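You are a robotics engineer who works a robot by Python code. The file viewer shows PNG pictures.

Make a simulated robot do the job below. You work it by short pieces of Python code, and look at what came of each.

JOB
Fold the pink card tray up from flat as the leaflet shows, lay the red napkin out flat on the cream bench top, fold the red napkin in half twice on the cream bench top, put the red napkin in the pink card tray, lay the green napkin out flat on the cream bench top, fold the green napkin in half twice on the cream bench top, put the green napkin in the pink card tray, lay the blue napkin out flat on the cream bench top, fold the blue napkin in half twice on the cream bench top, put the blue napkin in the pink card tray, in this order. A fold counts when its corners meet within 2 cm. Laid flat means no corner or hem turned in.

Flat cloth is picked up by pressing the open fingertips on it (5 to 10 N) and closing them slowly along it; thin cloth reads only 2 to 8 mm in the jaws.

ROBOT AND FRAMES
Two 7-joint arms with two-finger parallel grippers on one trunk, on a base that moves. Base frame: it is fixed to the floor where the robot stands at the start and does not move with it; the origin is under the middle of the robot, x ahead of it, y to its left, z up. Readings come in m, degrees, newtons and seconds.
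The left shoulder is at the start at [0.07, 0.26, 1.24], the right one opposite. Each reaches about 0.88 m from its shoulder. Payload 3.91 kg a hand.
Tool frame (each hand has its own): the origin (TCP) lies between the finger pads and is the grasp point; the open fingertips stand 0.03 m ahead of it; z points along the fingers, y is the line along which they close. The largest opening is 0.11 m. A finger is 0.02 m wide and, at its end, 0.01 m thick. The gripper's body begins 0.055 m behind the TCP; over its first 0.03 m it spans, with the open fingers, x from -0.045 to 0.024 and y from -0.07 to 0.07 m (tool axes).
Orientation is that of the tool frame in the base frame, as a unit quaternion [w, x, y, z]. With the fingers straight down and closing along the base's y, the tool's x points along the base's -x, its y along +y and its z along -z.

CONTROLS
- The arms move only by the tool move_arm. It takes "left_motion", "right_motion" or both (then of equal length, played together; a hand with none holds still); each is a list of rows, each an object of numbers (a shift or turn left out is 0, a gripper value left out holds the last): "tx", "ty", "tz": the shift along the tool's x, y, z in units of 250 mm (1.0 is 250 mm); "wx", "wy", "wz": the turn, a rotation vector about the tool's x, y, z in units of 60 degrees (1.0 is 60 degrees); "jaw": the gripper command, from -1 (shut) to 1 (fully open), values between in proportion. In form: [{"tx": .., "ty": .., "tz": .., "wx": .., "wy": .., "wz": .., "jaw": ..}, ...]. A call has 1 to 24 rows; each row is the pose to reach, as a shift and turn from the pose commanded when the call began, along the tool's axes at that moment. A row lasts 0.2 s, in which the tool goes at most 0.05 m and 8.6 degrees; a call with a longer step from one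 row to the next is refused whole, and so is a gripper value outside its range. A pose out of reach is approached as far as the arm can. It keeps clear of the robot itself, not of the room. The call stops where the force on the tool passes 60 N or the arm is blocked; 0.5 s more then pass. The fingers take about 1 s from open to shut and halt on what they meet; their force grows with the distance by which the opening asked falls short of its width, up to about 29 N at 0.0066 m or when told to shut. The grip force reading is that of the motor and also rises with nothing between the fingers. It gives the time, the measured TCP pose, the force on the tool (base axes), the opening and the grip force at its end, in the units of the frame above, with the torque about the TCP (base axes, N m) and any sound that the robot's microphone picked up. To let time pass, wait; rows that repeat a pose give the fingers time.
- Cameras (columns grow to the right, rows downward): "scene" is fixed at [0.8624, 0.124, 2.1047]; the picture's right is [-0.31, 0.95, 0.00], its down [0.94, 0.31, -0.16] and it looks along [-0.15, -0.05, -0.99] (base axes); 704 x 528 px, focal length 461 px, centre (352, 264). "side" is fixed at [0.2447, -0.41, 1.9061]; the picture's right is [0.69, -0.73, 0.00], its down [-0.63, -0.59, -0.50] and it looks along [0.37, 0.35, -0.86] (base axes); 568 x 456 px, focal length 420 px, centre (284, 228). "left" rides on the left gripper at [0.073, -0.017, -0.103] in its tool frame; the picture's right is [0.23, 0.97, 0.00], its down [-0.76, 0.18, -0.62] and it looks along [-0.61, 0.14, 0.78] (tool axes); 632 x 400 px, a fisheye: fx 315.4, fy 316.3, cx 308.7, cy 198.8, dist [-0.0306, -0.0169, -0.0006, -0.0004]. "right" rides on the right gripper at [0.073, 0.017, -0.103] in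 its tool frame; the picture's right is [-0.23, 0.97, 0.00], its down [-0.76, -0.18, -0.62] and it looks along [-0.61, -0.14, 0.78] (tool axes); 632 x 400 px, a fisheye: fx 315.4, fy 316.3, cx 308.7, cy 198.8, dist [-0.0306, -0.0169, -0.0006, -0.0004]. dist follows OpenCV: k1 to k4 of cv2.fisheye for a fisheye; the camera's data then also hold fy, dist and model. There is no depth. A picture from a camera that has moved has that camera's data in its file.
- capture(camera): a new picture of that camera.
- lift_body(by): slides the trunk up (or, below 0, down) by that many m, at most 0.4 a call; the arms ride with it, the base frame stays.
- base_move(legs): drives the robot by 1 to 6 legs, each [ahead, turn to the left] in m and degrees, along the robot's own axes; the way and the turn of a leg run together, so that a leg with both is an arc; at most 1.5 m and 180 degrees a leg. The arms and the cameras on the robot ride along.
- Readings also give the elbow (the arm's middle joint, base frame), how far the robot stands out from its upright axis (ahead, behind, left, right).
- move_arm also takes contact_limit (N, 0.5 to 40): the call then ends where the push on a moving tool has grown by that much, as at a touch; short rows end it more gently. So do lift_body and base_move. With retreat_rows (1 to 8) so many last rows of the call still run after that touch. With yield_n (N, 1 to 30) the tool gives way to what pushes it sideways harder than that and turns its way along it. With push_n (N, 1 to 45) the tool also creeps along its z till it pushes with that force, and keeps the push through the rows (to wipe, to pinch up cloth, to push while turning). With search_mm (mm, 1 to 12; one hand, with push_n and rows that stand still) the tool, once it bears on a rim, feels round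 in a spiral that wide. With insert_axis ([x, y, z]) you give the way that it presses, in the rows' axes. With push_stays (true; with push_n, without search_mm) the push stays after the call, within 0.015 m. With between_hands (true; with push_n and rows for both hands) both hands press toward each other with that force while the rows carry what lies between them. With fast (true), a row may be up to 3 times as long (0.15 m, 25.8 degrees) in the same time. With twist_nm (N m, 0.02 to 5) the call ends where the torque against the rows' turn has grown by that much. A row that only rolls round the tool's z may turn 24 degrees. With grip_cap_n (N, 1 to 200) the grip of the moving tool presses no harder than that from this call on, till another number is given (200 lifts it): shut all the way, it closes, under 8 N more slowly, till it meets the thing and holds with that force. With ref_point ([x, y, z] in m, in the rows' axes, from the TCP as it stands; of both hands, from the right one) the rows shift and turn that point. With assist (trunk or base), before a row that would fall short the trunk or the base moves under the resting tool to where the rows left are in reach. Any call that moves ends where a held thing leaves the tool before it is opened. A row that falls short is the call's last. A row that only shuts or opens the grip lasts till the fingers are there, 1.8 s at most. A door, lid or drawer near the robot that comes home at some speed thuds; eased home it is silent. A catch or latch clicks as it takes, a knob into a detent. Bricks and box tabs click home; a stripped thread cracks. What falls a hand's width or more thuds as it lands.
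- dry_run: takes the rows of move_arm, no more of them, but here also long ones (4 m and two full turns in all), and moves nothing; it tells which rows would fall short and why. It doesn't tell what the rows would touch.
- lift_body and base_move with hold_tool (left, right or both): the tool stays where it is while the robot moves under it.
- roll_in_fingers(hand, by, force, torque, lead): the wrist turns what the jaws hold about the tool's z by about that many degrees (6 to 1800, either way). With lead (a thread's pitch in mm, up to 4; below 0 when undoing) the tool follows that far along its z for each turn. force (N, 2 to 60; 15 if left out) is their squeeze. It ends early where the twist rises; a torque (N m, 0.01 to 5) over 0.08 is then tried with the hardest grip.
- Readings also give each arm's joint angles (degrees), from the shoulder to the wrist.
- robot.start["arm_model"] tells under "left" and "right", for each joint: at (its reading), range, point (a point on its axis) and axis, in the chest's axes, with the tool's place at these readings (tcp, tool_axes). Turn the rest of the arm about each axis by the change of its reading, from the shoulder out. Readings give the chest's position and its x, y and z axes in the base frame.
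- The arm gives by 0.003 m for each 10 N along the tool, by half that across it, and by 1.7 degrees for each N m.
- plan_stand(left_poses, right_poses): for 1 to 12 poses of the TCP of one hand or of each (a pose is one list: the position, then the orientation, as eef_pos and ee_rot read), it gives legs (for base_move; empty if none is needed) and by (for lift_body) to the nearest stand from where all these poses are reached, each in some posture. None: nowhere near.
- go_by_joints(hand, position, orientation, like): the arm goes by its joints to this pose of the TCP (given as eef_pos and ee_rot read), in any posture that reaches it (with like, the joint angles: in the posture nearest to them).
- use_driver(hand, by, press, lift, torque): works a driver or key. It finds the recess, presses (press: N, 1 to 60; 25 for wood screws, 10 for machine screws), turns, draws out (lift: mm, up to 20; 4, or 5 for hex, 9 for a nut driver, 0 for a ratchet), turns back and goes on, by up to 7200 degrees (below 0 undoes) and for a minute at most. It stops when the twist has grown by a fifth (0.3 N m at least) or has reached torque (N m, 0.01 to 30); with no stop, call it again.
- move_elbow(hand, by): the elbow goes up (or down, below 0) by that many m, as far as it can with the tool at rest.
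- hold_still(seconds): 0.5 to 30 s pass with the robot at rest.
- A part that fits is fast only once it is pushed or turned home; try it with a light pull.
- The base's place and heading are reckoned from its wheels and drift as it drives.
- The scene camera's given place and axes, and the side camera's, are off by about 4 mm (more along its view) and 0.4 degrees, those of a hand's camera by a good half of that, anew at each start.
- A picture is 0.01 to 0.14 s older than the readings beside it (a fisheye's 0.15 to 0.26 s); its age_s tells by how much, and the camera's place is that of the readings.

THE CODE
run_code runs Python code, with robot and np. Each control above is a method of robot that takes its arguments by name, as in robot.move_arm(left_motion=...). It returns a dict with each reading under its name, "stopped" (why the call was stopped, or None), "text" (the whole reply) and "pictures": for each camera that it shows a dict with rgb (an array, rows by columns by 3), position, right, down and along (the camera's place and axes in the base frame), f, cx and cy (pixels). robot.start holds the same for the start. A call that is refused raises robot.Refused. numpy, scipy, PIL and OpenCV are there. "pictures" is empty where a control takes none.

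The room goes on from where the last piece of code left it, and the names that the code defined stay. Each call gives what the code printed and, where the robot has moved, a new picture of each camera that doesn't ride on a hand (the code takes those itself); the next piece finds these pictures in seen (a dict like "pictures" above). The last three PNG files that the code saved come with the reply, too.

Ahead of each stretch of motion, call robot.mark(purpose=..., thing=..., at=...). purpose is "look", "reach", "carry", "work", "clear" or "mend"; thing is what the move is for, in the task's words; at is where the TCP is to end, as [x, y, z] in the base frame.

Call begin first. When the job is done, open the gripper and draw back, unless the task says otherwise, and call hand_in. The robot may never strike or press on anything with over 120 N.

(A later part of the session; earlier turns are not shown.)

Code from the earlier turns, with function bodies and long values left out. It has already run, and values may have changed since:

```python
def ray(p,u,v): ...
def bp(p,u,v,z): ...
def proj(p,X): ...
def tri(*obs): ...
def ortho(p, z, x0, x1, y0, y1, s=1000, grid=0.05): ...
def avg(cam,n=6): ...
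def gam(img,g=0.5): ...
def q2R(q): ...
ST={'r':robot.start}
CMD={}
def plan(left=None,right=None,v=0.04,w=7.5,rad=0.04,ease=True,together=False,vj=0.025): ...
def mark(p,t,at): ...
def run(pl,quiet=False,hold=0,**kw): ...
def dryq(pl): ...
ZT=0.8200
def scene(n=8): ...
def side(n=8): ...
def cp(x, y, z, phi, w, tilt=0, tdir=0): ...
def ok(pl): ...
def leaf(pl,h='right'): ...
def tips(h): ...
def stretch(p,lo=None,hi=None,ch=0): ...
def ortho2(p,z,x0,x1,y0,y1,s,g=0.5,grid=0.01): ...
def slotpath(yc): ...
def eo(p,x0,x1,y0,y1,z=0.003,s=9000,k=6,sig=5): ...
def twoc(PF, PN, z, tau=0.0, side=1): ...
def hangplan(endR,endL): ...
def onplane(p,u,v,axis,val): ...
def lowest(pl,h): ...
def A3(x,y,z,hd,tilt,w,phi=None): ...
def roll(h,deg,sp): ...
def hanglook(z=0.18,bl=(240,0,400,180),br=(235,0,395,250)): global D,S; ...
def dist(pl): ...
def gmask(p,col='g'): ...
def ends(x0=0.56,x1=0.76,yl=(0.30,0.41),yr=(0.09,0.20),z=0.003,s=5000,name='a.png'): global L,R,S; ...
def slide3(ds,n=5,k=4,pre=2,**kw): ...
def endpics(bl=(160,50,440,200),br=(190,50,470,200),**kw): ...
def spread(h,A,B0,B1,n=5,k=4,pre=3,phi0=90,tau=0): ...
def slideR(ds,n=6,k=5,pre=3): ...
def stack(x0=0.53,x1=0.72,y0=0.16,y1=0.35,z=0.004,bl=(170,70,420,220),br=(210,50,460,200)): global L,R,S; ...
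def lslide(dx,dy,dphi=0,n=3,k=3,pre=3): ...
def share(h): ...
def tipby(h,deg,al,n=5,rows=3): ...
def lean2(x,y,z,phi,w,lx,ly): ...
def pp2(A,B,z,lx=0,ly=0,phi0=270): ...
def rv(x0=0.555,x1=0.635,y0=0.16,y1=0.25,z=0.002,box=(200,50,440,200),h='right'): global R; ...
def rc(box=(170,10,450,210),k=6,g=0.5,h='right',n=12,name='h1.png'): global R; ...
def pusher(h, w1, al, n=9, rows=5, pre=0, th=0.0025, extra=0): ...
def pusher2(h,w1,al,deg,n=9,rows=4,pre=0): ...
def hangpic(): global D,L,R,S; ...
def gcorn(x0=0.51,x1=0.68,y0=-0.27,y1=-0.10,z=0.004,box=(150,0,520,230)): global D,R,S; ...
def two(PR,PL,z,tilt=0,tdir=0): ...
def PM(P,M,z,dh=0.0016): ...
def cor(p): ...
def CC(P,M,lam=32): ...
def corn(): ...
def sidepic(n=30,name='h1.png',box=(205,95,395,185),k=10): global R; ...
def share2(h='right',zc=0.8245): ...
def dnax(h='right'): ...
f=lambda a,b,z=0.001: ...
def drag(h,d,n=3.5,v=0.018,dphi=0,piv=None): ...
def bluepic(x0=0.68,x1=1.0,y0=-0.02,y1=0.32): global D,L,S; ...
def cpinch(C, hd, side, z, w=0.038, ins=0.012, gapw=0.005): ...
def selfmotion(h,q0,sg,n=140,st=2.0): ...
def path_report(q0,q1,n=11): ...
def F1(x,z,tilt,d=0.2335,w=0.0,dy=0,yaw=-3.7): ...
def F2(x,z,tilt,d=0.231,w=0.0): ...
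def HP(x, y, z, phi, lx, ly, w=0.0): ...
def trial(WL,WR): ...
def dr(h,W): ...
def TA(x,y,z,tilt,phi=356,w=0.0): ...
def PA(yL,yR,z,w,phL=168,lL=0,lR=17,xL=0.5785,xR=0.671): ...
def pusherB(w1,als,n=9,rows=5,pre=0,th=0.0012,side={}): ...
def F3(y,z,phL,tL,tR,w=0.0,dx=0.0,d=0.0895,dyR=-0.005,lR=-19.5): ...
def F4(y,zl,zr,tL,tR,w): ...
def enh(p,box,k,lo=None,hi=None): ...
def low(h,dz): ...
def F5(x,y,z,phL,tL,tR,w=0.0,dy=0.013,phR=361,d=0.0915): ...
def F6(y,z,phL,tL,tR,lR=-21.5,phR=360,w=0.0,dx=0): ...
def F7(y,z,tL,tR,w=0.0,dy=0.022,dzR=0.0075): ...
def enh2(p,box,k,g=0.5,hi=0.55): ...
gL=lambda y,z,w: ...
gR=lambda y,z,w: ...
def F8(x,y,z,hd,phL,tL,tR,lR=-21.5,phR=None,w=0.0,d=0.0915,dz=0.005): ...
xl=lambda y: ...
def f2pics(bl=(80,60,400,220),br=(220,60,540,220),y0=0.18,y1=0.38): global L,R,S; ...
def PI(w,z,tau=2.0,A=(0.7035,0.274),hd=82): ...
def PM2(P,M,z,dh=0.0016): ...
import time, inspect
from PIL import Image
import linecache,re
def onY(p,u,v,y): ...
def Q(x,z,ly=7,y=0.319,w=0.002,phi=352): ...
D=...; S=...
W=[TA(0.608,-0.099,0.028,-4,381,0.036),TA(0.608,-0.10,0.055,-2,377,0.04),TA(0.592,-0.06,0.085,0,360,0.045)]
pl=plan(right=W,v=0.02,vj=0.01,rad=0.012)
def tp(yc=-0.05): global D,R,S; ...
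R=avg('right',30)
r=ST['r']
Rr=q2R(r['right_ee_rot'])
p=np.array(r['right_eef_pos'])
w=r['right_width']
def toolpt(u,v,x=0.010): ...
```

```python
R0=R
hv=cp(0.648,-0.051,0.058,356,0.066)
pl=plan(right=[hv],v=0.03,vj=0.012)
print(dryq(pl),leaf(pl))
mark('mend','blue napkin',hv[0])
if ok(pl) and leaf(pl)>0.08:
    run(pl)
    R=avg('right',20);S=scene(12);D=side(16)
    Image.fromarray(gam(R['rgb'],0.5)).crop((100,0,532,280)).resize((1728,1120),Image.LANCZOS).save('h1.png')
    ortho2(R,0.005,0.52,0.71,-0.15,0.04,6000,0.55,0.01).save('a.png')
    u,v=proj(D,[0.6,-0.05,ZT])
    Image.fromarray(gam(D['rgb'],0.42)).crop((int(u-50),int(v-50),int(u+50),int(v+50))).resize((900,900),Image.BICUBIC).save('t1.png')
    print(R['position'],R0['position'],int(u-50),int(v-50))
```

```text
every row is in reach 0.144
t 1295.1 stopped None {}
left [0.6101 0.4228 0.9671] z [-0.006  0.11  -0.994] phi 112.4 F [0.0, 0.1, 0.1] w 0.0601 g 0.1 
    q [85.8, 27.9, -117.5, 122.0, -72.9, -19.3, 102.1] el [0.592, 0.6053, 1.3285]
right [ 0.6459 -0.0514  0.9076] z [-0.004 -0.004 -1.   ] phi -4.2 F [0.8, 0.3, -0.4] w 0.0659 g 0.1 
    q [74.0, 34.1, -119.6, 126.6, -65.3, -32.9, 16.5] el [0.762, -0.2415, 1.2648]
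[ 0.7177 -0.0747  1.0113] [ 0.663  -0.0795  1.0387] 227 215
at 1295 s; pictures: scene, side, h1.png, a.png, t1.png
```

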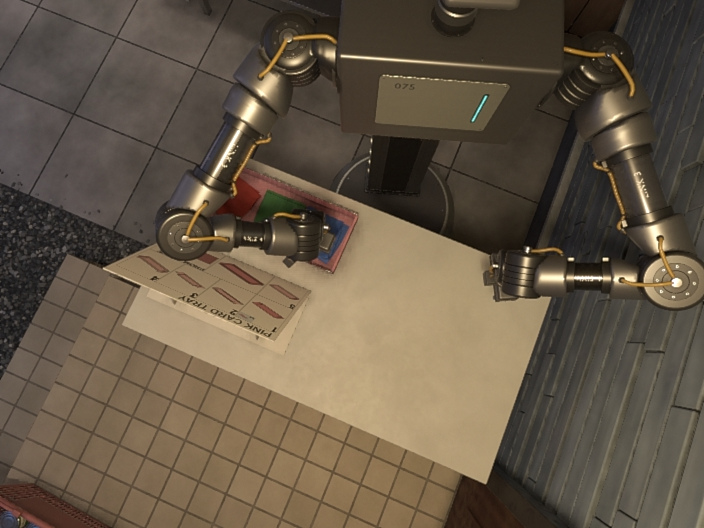

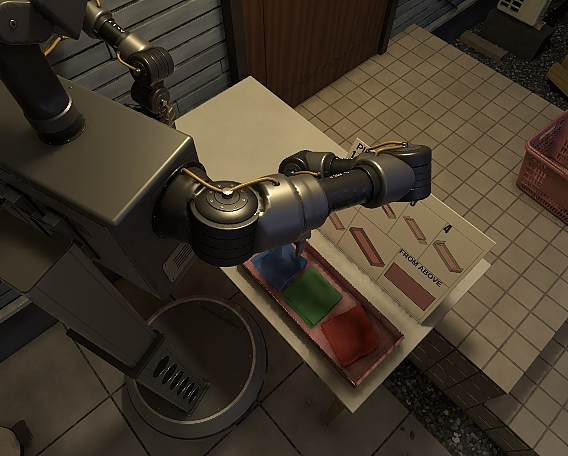

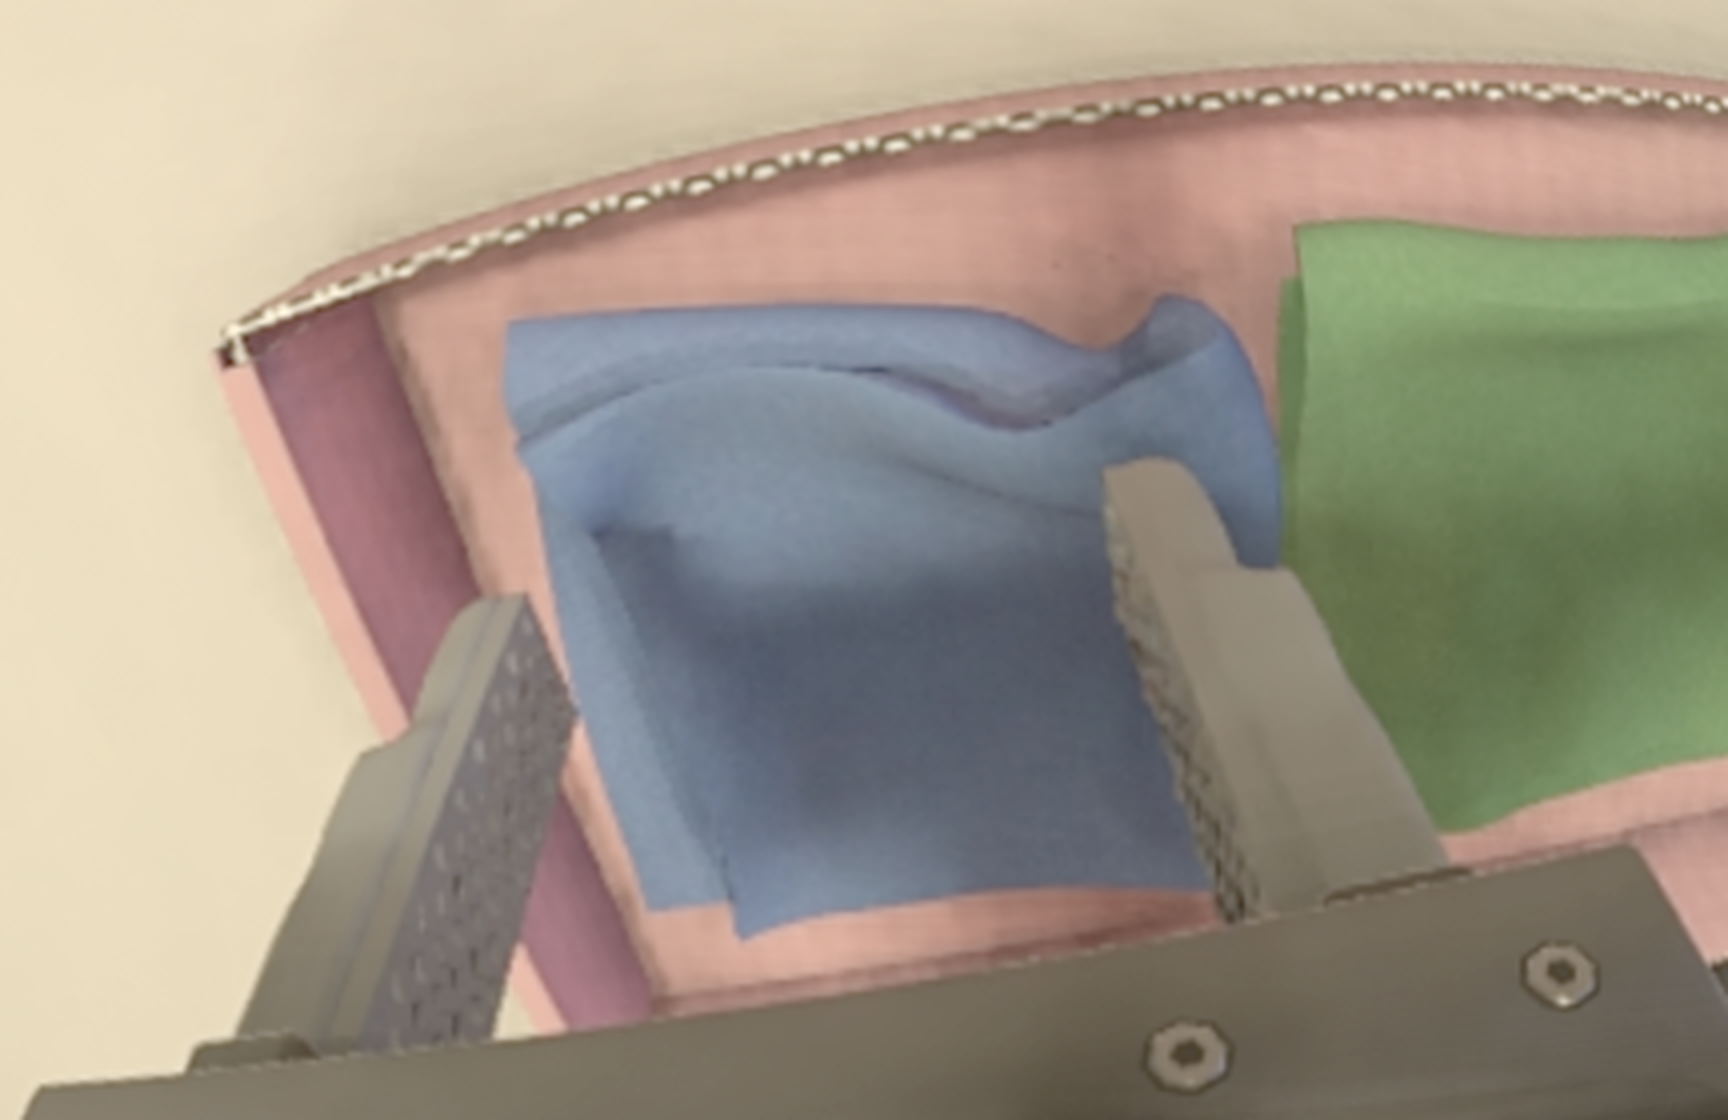

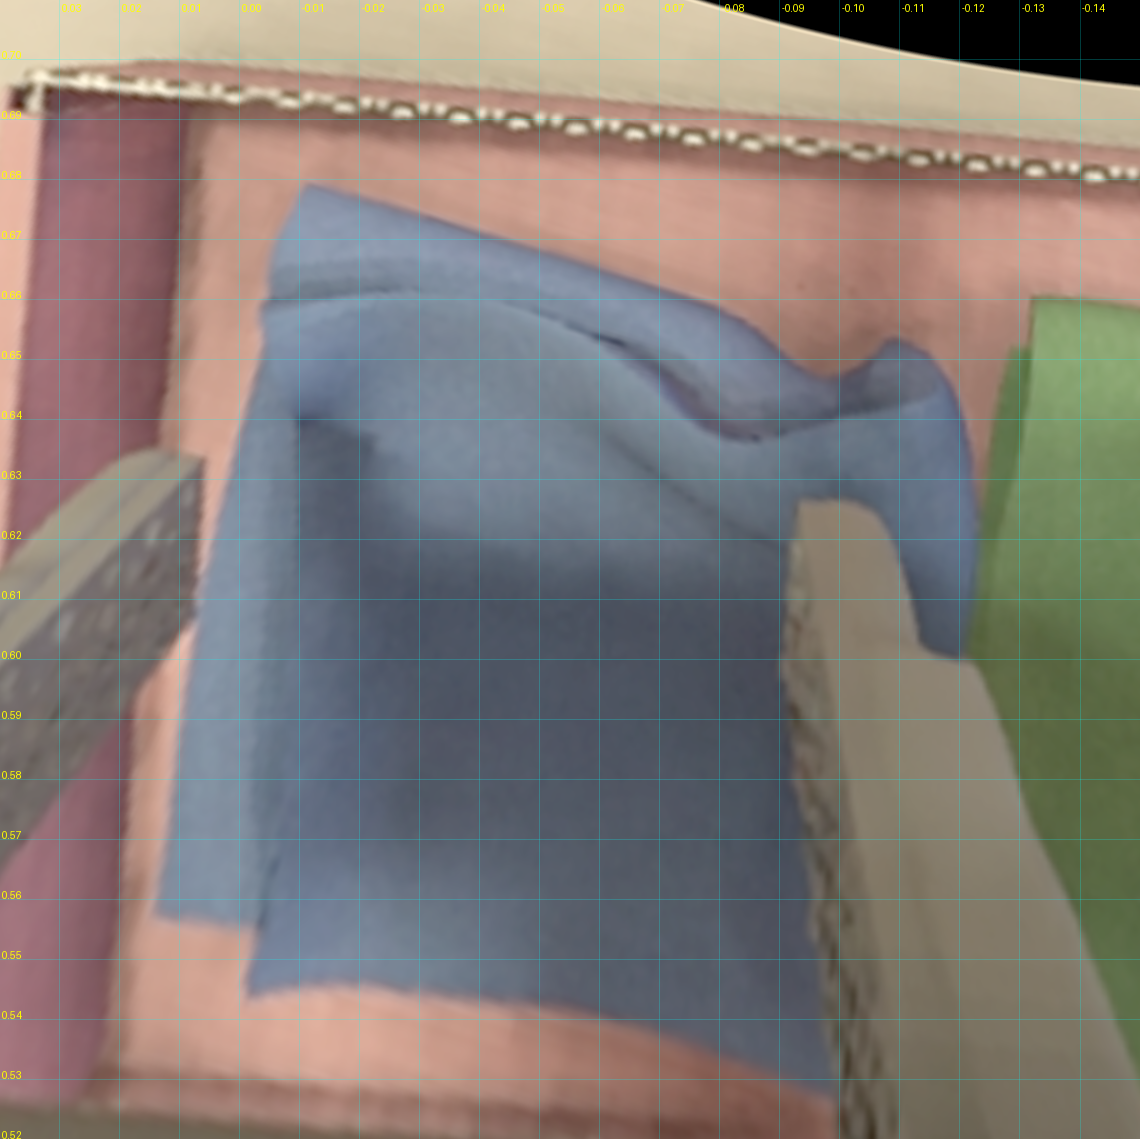

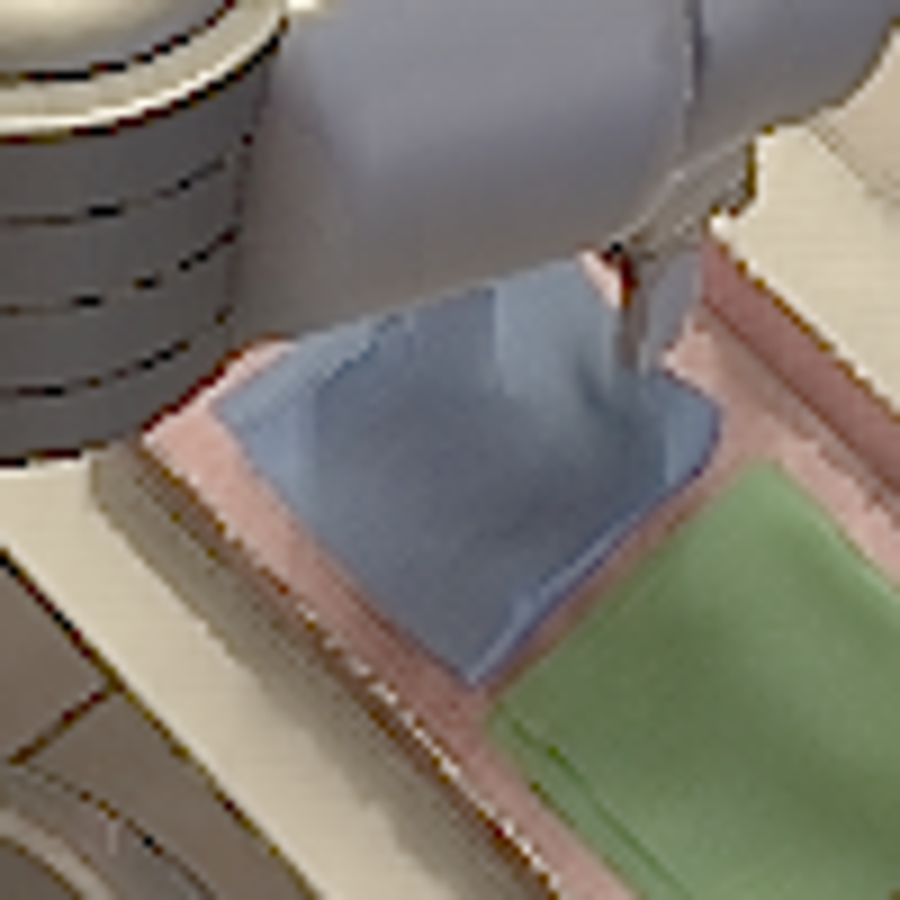

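```python
f=lambda a,b:(100+a/4,b/4)
for nm,p0,p1 in (('top corner',(398,82),(517,440)),('kink',(462,180),(595,540)),('ridge',(850,42),(1020,430)),('low true',(493,625),(648,912)),('green true',(1187,550),(1452,832))):
    X,e=tri((R0,*f(*p0)),(R,*f(*p1)));print(nm,np.round(X-[0,0,ZT],4),e)
print('lower fold corner',bp(R,*f(508,322),ZT+0.004))
for z in (0.005,0.01,0.015): print('top true',z,bp(R,*f(742,940),ZT+z))
X,e=tri((R,*f(1215,345)),(D,227+715/9,215+405/9));print('closed corner',X-[0,0,ZT],e)
```

```text
top corner [ 0.6645 -0.0089  0.0188] [0.0007, 0.0007]
kink [ 0.6444 -0.0135  0.018 ] [0.0006, 0.0006]
ridge [ 0.6505 -0.0793  0.0366] [0.0011, 0.0011]
low true [0.5559 0.0166 0.0038] [0.0015, 0.0015]
green true [ 0.5815 -0.1188  0.0656] [0.0117, 0.0117]
lower fold corner [ 0.6793 -0.0108  0.824 ]
top true 0.005 [ 0.5439 -0.0015  0.825 ]
top true 0.01 [ 0.5486 -0.0034  0.83  ]
top true 0.015 [ 0.5532 -0.0054  0.835 ]
closed corner [ 0.6549 -0.1086  0.0344] [0.0005, 0.0005]
at 1295 s; pictures: none, as the robot has not moved
```

```python
T_=[(0.042,(0.641,-0.094),(0.655,-0.008)),(0.034,(0.642,-0.094),(0.655,-0.008)),(0.027,(0.646,-0.096),(0.655,-0.008)),(0.0205,(0.650,-0.098),(0.656,-0.008)),(0.0165,(0.652,-0.099),(0.660,-0.008)),(0.0135,(0.6535,-0.100),(0.6635,-0.008)),(0.0105,(0.6545,-0.1005),(0.6665,-0.008)),(0.0075,(0.655,-0.101),(0.6685,-0.008)),(0.0055,(0.655,-0.101),(0.669,-0.008))]
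W=[two(a,b,z) for z,a,b in T_]
pl=plan(right=[W[0]],v=0.012,vj=0.008,ease=False)
full={'right':pl['right']+W[1:]}
print(len(full['right']),dryq(full),leaf(full),[round(a[2],4) for a in W])
mark('mend','blue napkin',W[-1][0])
if ok(full):
    run(full,quiet=True)
    print(tips('right'),ST['r']['right_contact_force'])
    R=avg('right',14);D=side(12)
    Image.fromarray(gam(R['rgb'],0.5)).crop((100,0,532,280)).resize((1728,1120),Image.LANCZOS).save('h1.png')
    u,v=proj(D,[0.6,-0.05,ZT])
    Image.fromarray(gam(D['rgb'],0.42)).crop((int(u-50),int(v-50),int(u+50),int(v+50))).resize((900,900),Image.BICUBIC).save('t1.png')
```

```text
10 every row is in reach 0.108 [np.float64(0.0721), np.float64(0.072), np.float64(0.0735), np.float64(0.0752), np.float64(0.0764), np.float64(0.0775), np.float64(0.0783), np.float64(0.079), np.float64(0.079)]
[ 0.6605 -0.0553  0.8258] [-0.1, -0.3, 1.4]
at 1298 s; pictures: scene, side, h1.png, t1.png
```

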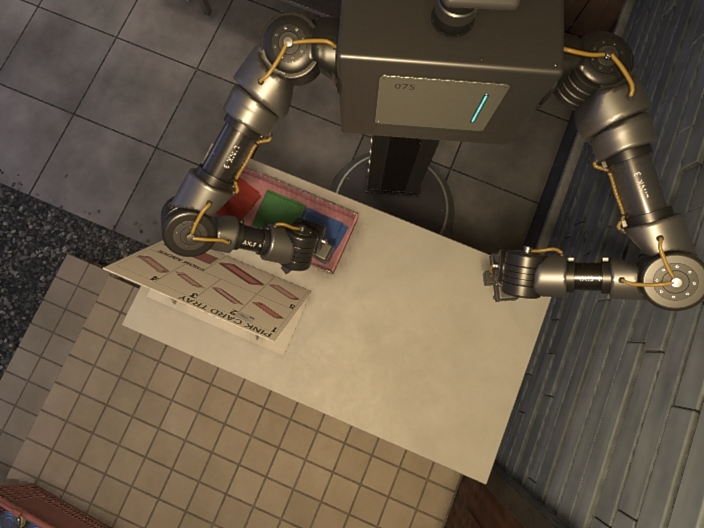

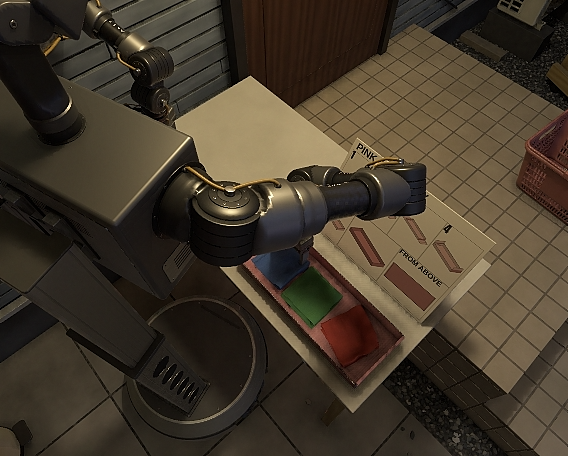

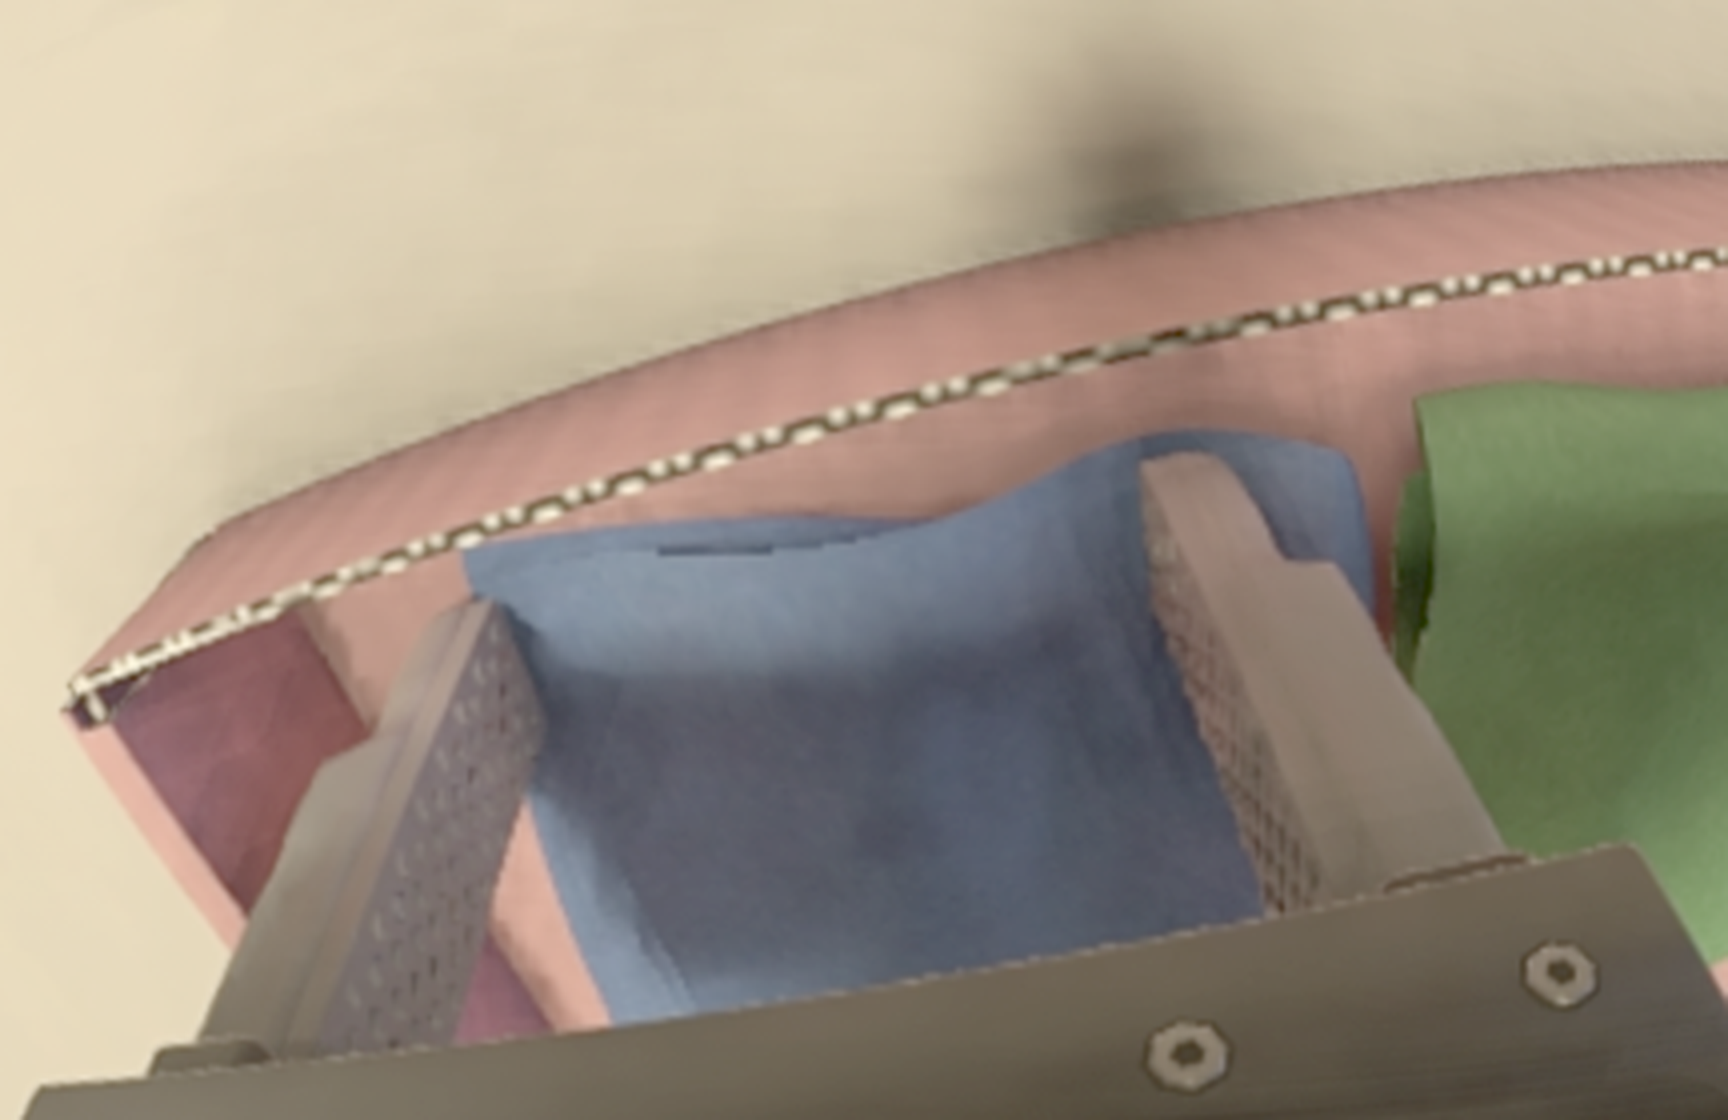

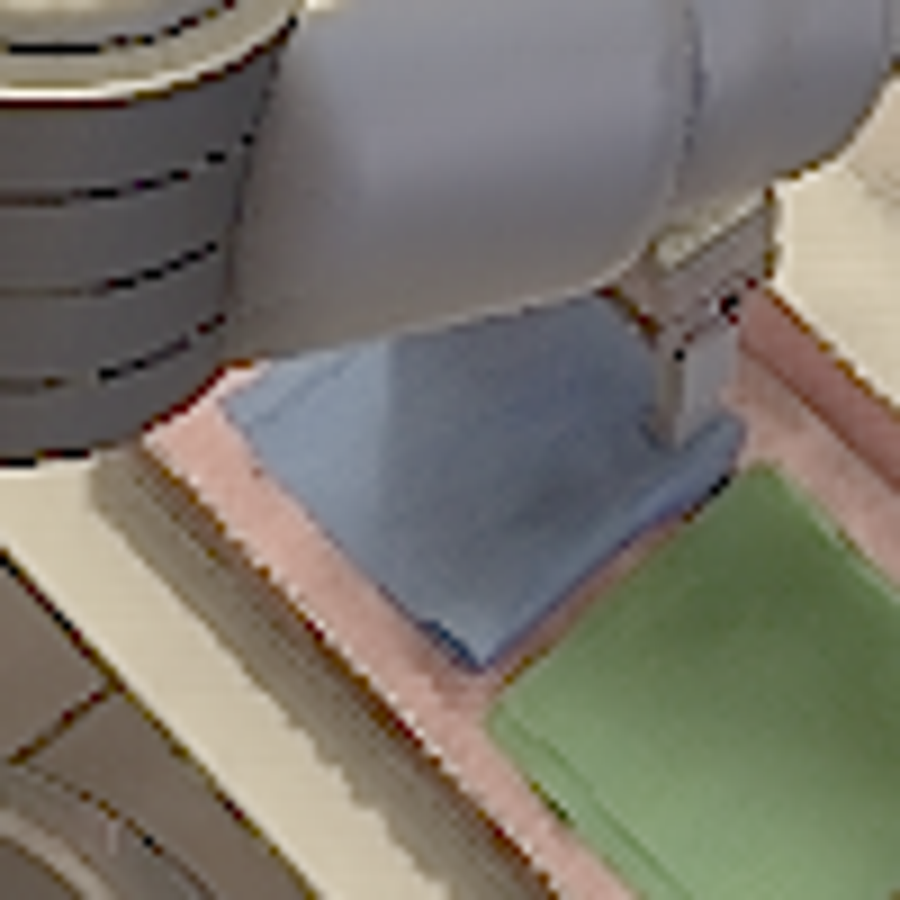

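```python
pre=[two((0.6555,-0.101),(0.670,-0.008),0.009),two((0.656,-0.101),(0.671,-0.008),0.016),two((0.656,-0.101),(0.671,-0.008),0.03)]
CM=CMD['right'];CMD['right']=list(pre[-1])
hv=cp(0.625,-0.035,0.06,353,0.04)
pl=plan(right=[two((0.653,-0.098),(0.667,-0.008),0.045),hv],v=0.025,vj=0.016,rad=0.01);CMD['right']=CM
full={'right':pre+pl['right']}
mark('clear','blue napkin',hv[0])
if ok(full):
    run(full)
    time.sleep(1.0)
    R=avg('right',20);S=scene(12);D=side(16)
    Image.fromarray(gam(R['rgb'],0.5)).crop((100,0,532,280)).resize((1728,1120),Image.LANCZOS).save('h1.png')
    ortho2(R,0.005,0.52,0.71,-0.15,0.04,6000,0.55,0.01).save('a.png')
    u,v=proj(D,[0.6,-0.05,ZT])
    Image.fromarray(gam(D['rgb'],0.42)).crop((int(u-50),int(v-50),int(u+50),int(v+50))).resize((900,900),Image.BICUBIC).save('t1.png')
    print(R['position'])
```

```text
t 1299.7 stopped None {}
left [0.6102 0.4228 0.9672] z [-0.006  0.11  -0.994] phi 112.4 F [0.3, 0.9, -0.4] w 0.0601 g 0.0 
    q [86.2, 27.9, -117.4, 122.4, -73.1, -19.0, 102.5] el [0.592, 0.6053, 1.3285]
right [ 0.622  -0.037   0.9112] z [ 0.002 -0.002 -1.   ] phi -7.5 F [0.5, -0.2, 0.4] w 0.0399 g 0.1 
    q [73.8, 28.9, -120.8, 130.3, -68.1, -35.3, 29.3] el [0.767, -0.2102, 1.2521]
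[ 0.6924 -0.0632  1.0145]
at 1300 s; pictures: scene, side, h1.png, a.png, t1.png
```

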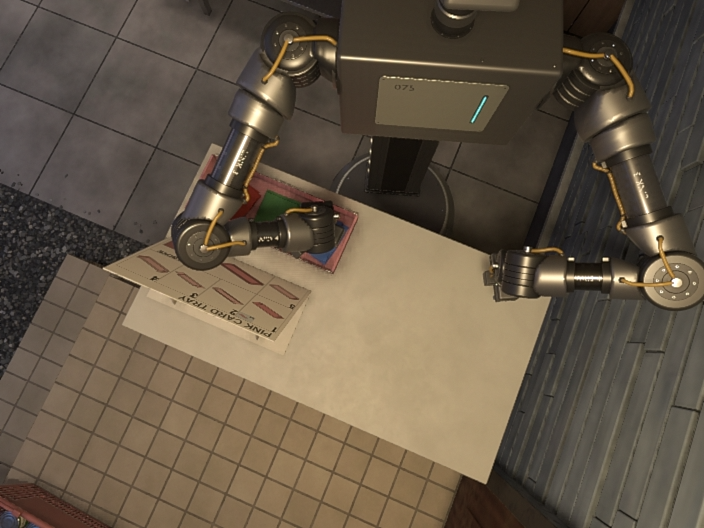

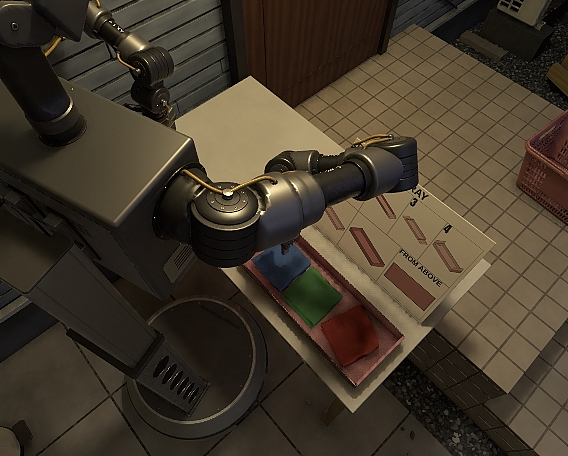

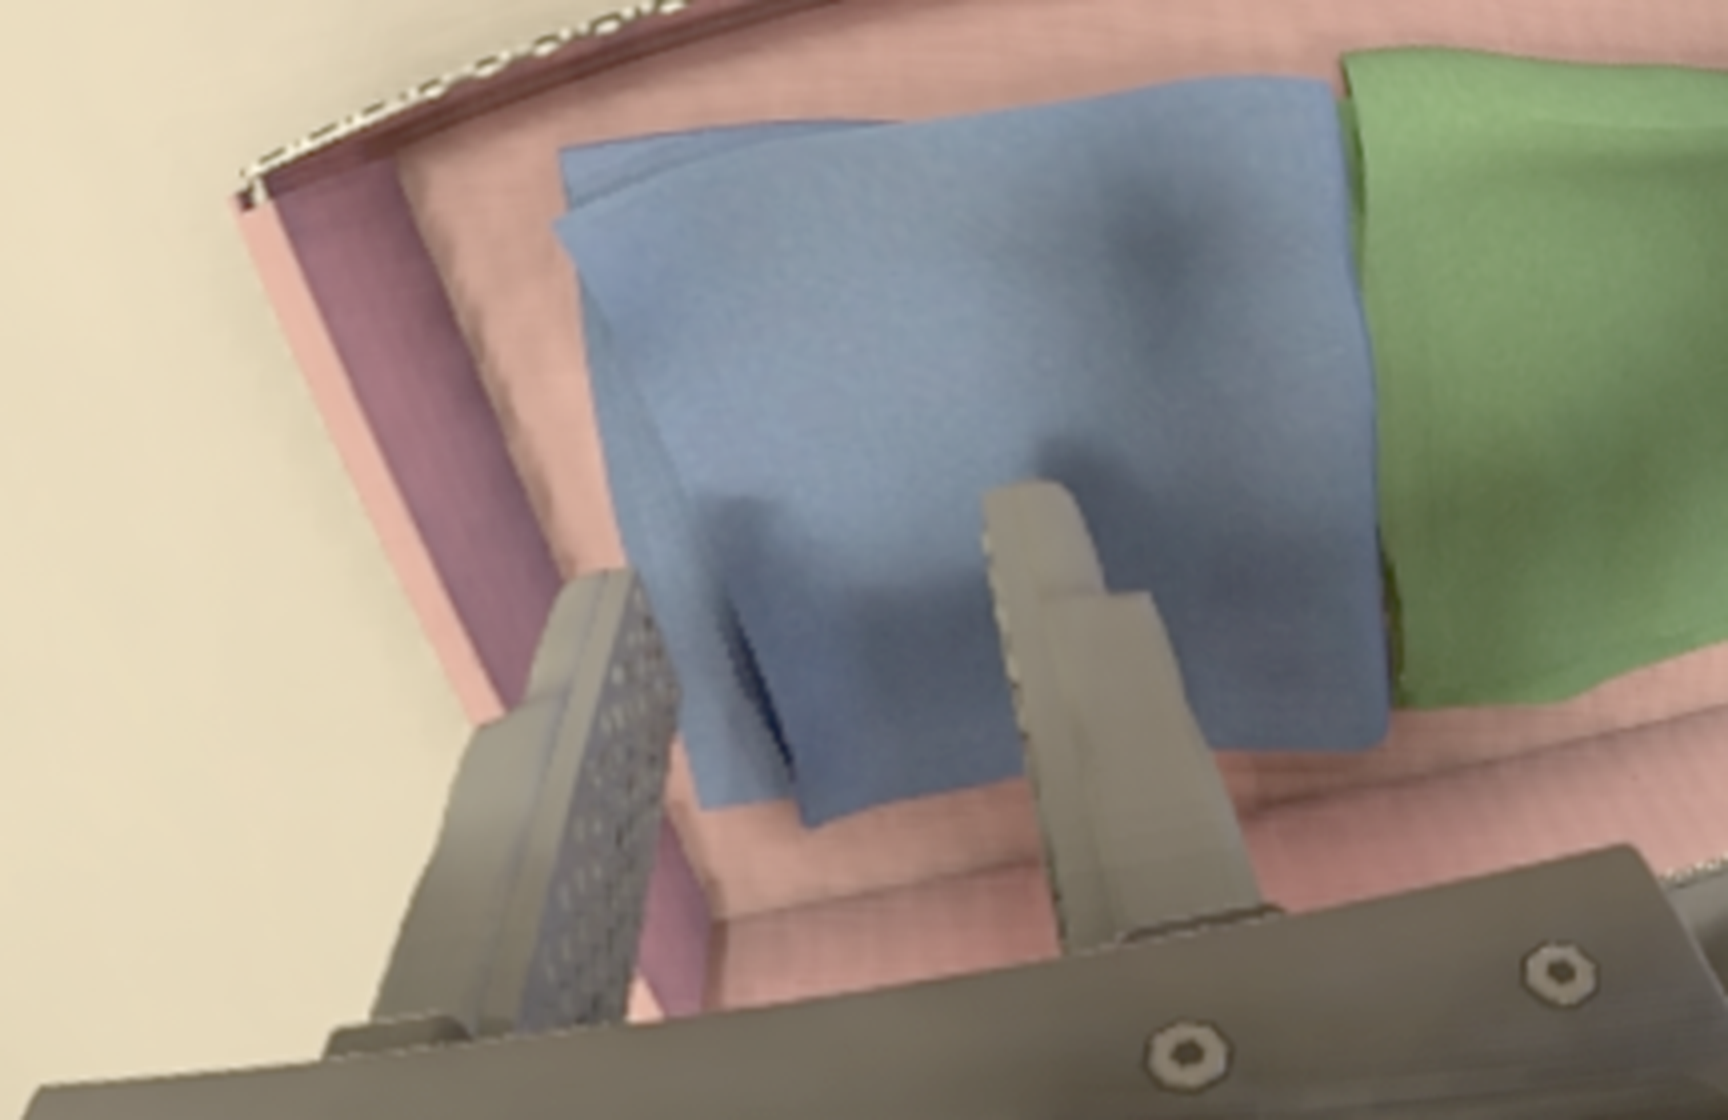

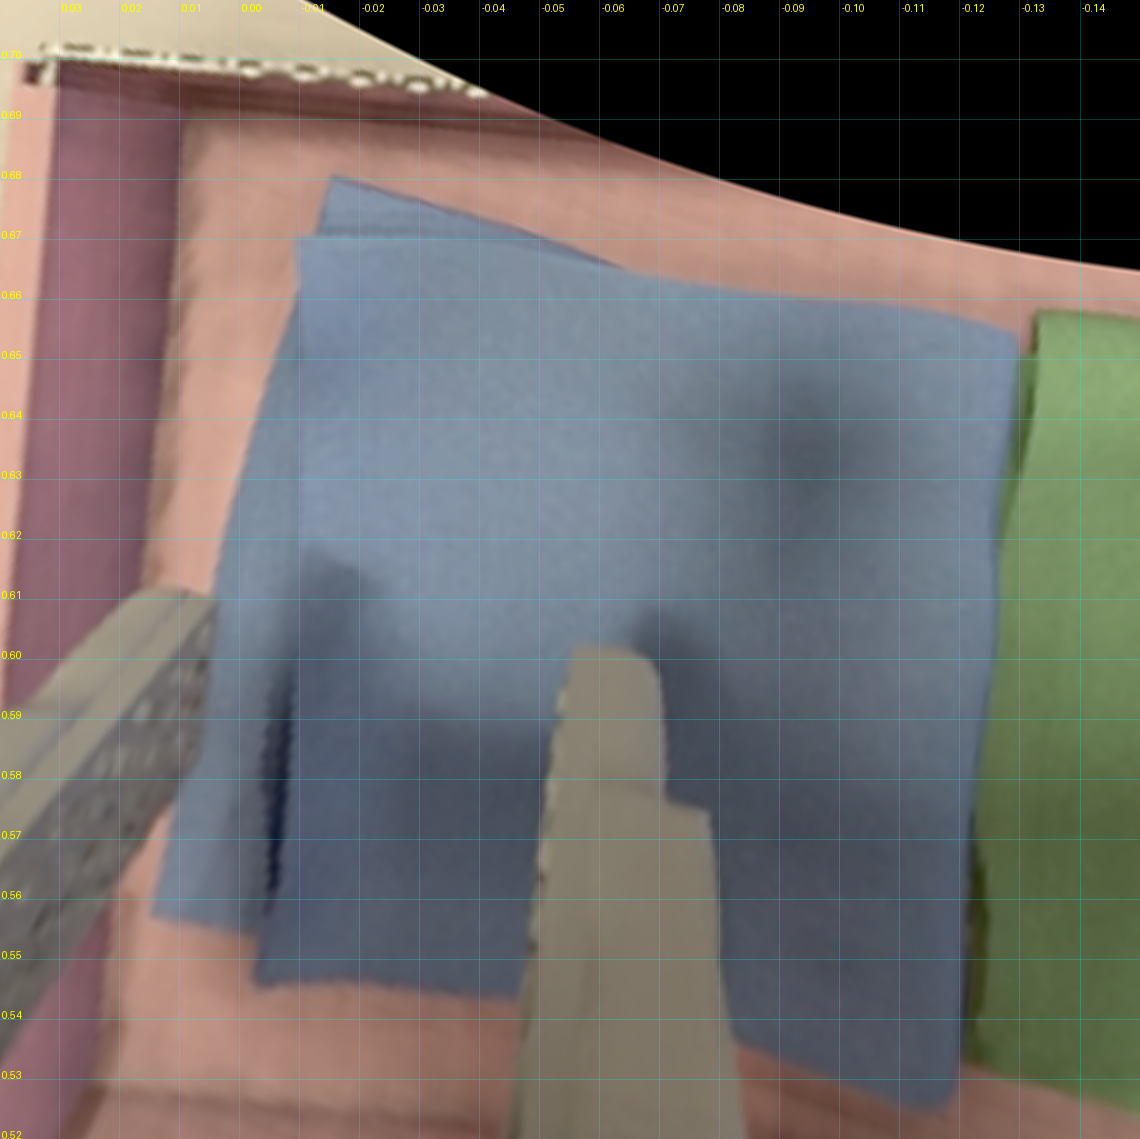

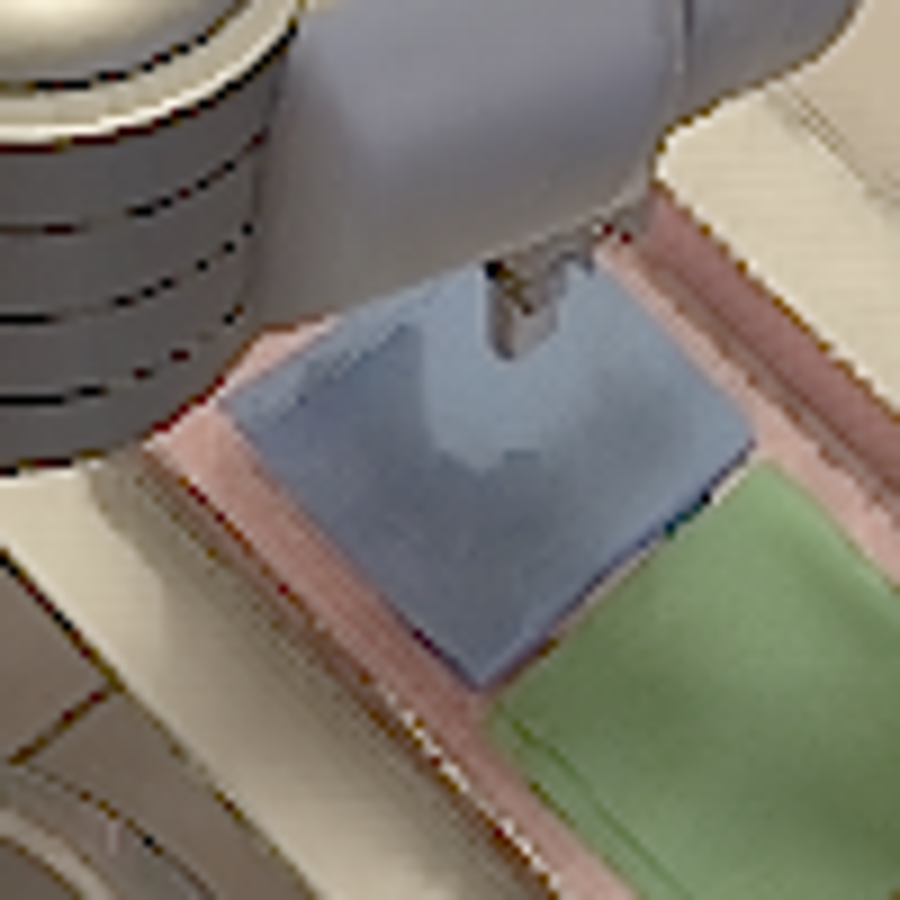

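```python
R1=R
Pn=np.array([0.564,0.0125]);M0=np.array([0.556,-0.023]);M1=np.array([0.562,-0.0115])
hv=PM2(Pn,M0,0.024)
pl=plan(right=[PM2(Pn+[0.004,-0.004],M0+[0.004,-0.004],0.055),PM2(Pn+[0,-0.002],M0+[0,-0.002],0.024)],v=0.024,rad=0.015,vj=0.012)
print(dryq({'right':pl['right']+[PM2(Pn,M0,0.004),PM2(Pn,M1,0.004)]}))
mark('mend','blue napkin',PM2(Pn,M1,0.004)[0])
if ok(pl):
    run(pl)
    R=avg('right',20)
    Image.fromarray(gam(R['rgb'],0.5)).crop((150,40,450,260)).resize((1500,1100),Image.LANCZOS).save('h1.png')
    ortho2(R,0.004,0.52,0.62,-0.06,0.04,11000,0.55,0.01).save('a.png')
    print(R['position'],tips('right'))
```

```text
every row is in reach
t 1301.4 stopped None {}
left [0.6101 0.4229 0.9671] z [-0.006  0.11  -0.994] phi 112.4 F [-0.9, 0.7, -0.2] w 0.0601 g 0.1 
    q [86.0, 27.9, -117.5, 122.3, -73.0, -19.1, 102.3] el [0.592, 0.6053, 1.3285]
right [ 0.5598 -0.0065  0.8748] z [-0.016 -0.056 -0.998] phi -13.0 F [0.1, 0.1, 0.1] w 0.0214 g 0.1 
    q [67.3, 14.1, -126.1, 127.6, -71.9, -39.6, 50.9] el [0.755, -0.1183, 1.2035]
[ 0.6275 -0.033   0.9803] [ 0.5593 -0.0082  0.8449]
at 1301 s; pictures: scene, side, h1.png, a.png
```

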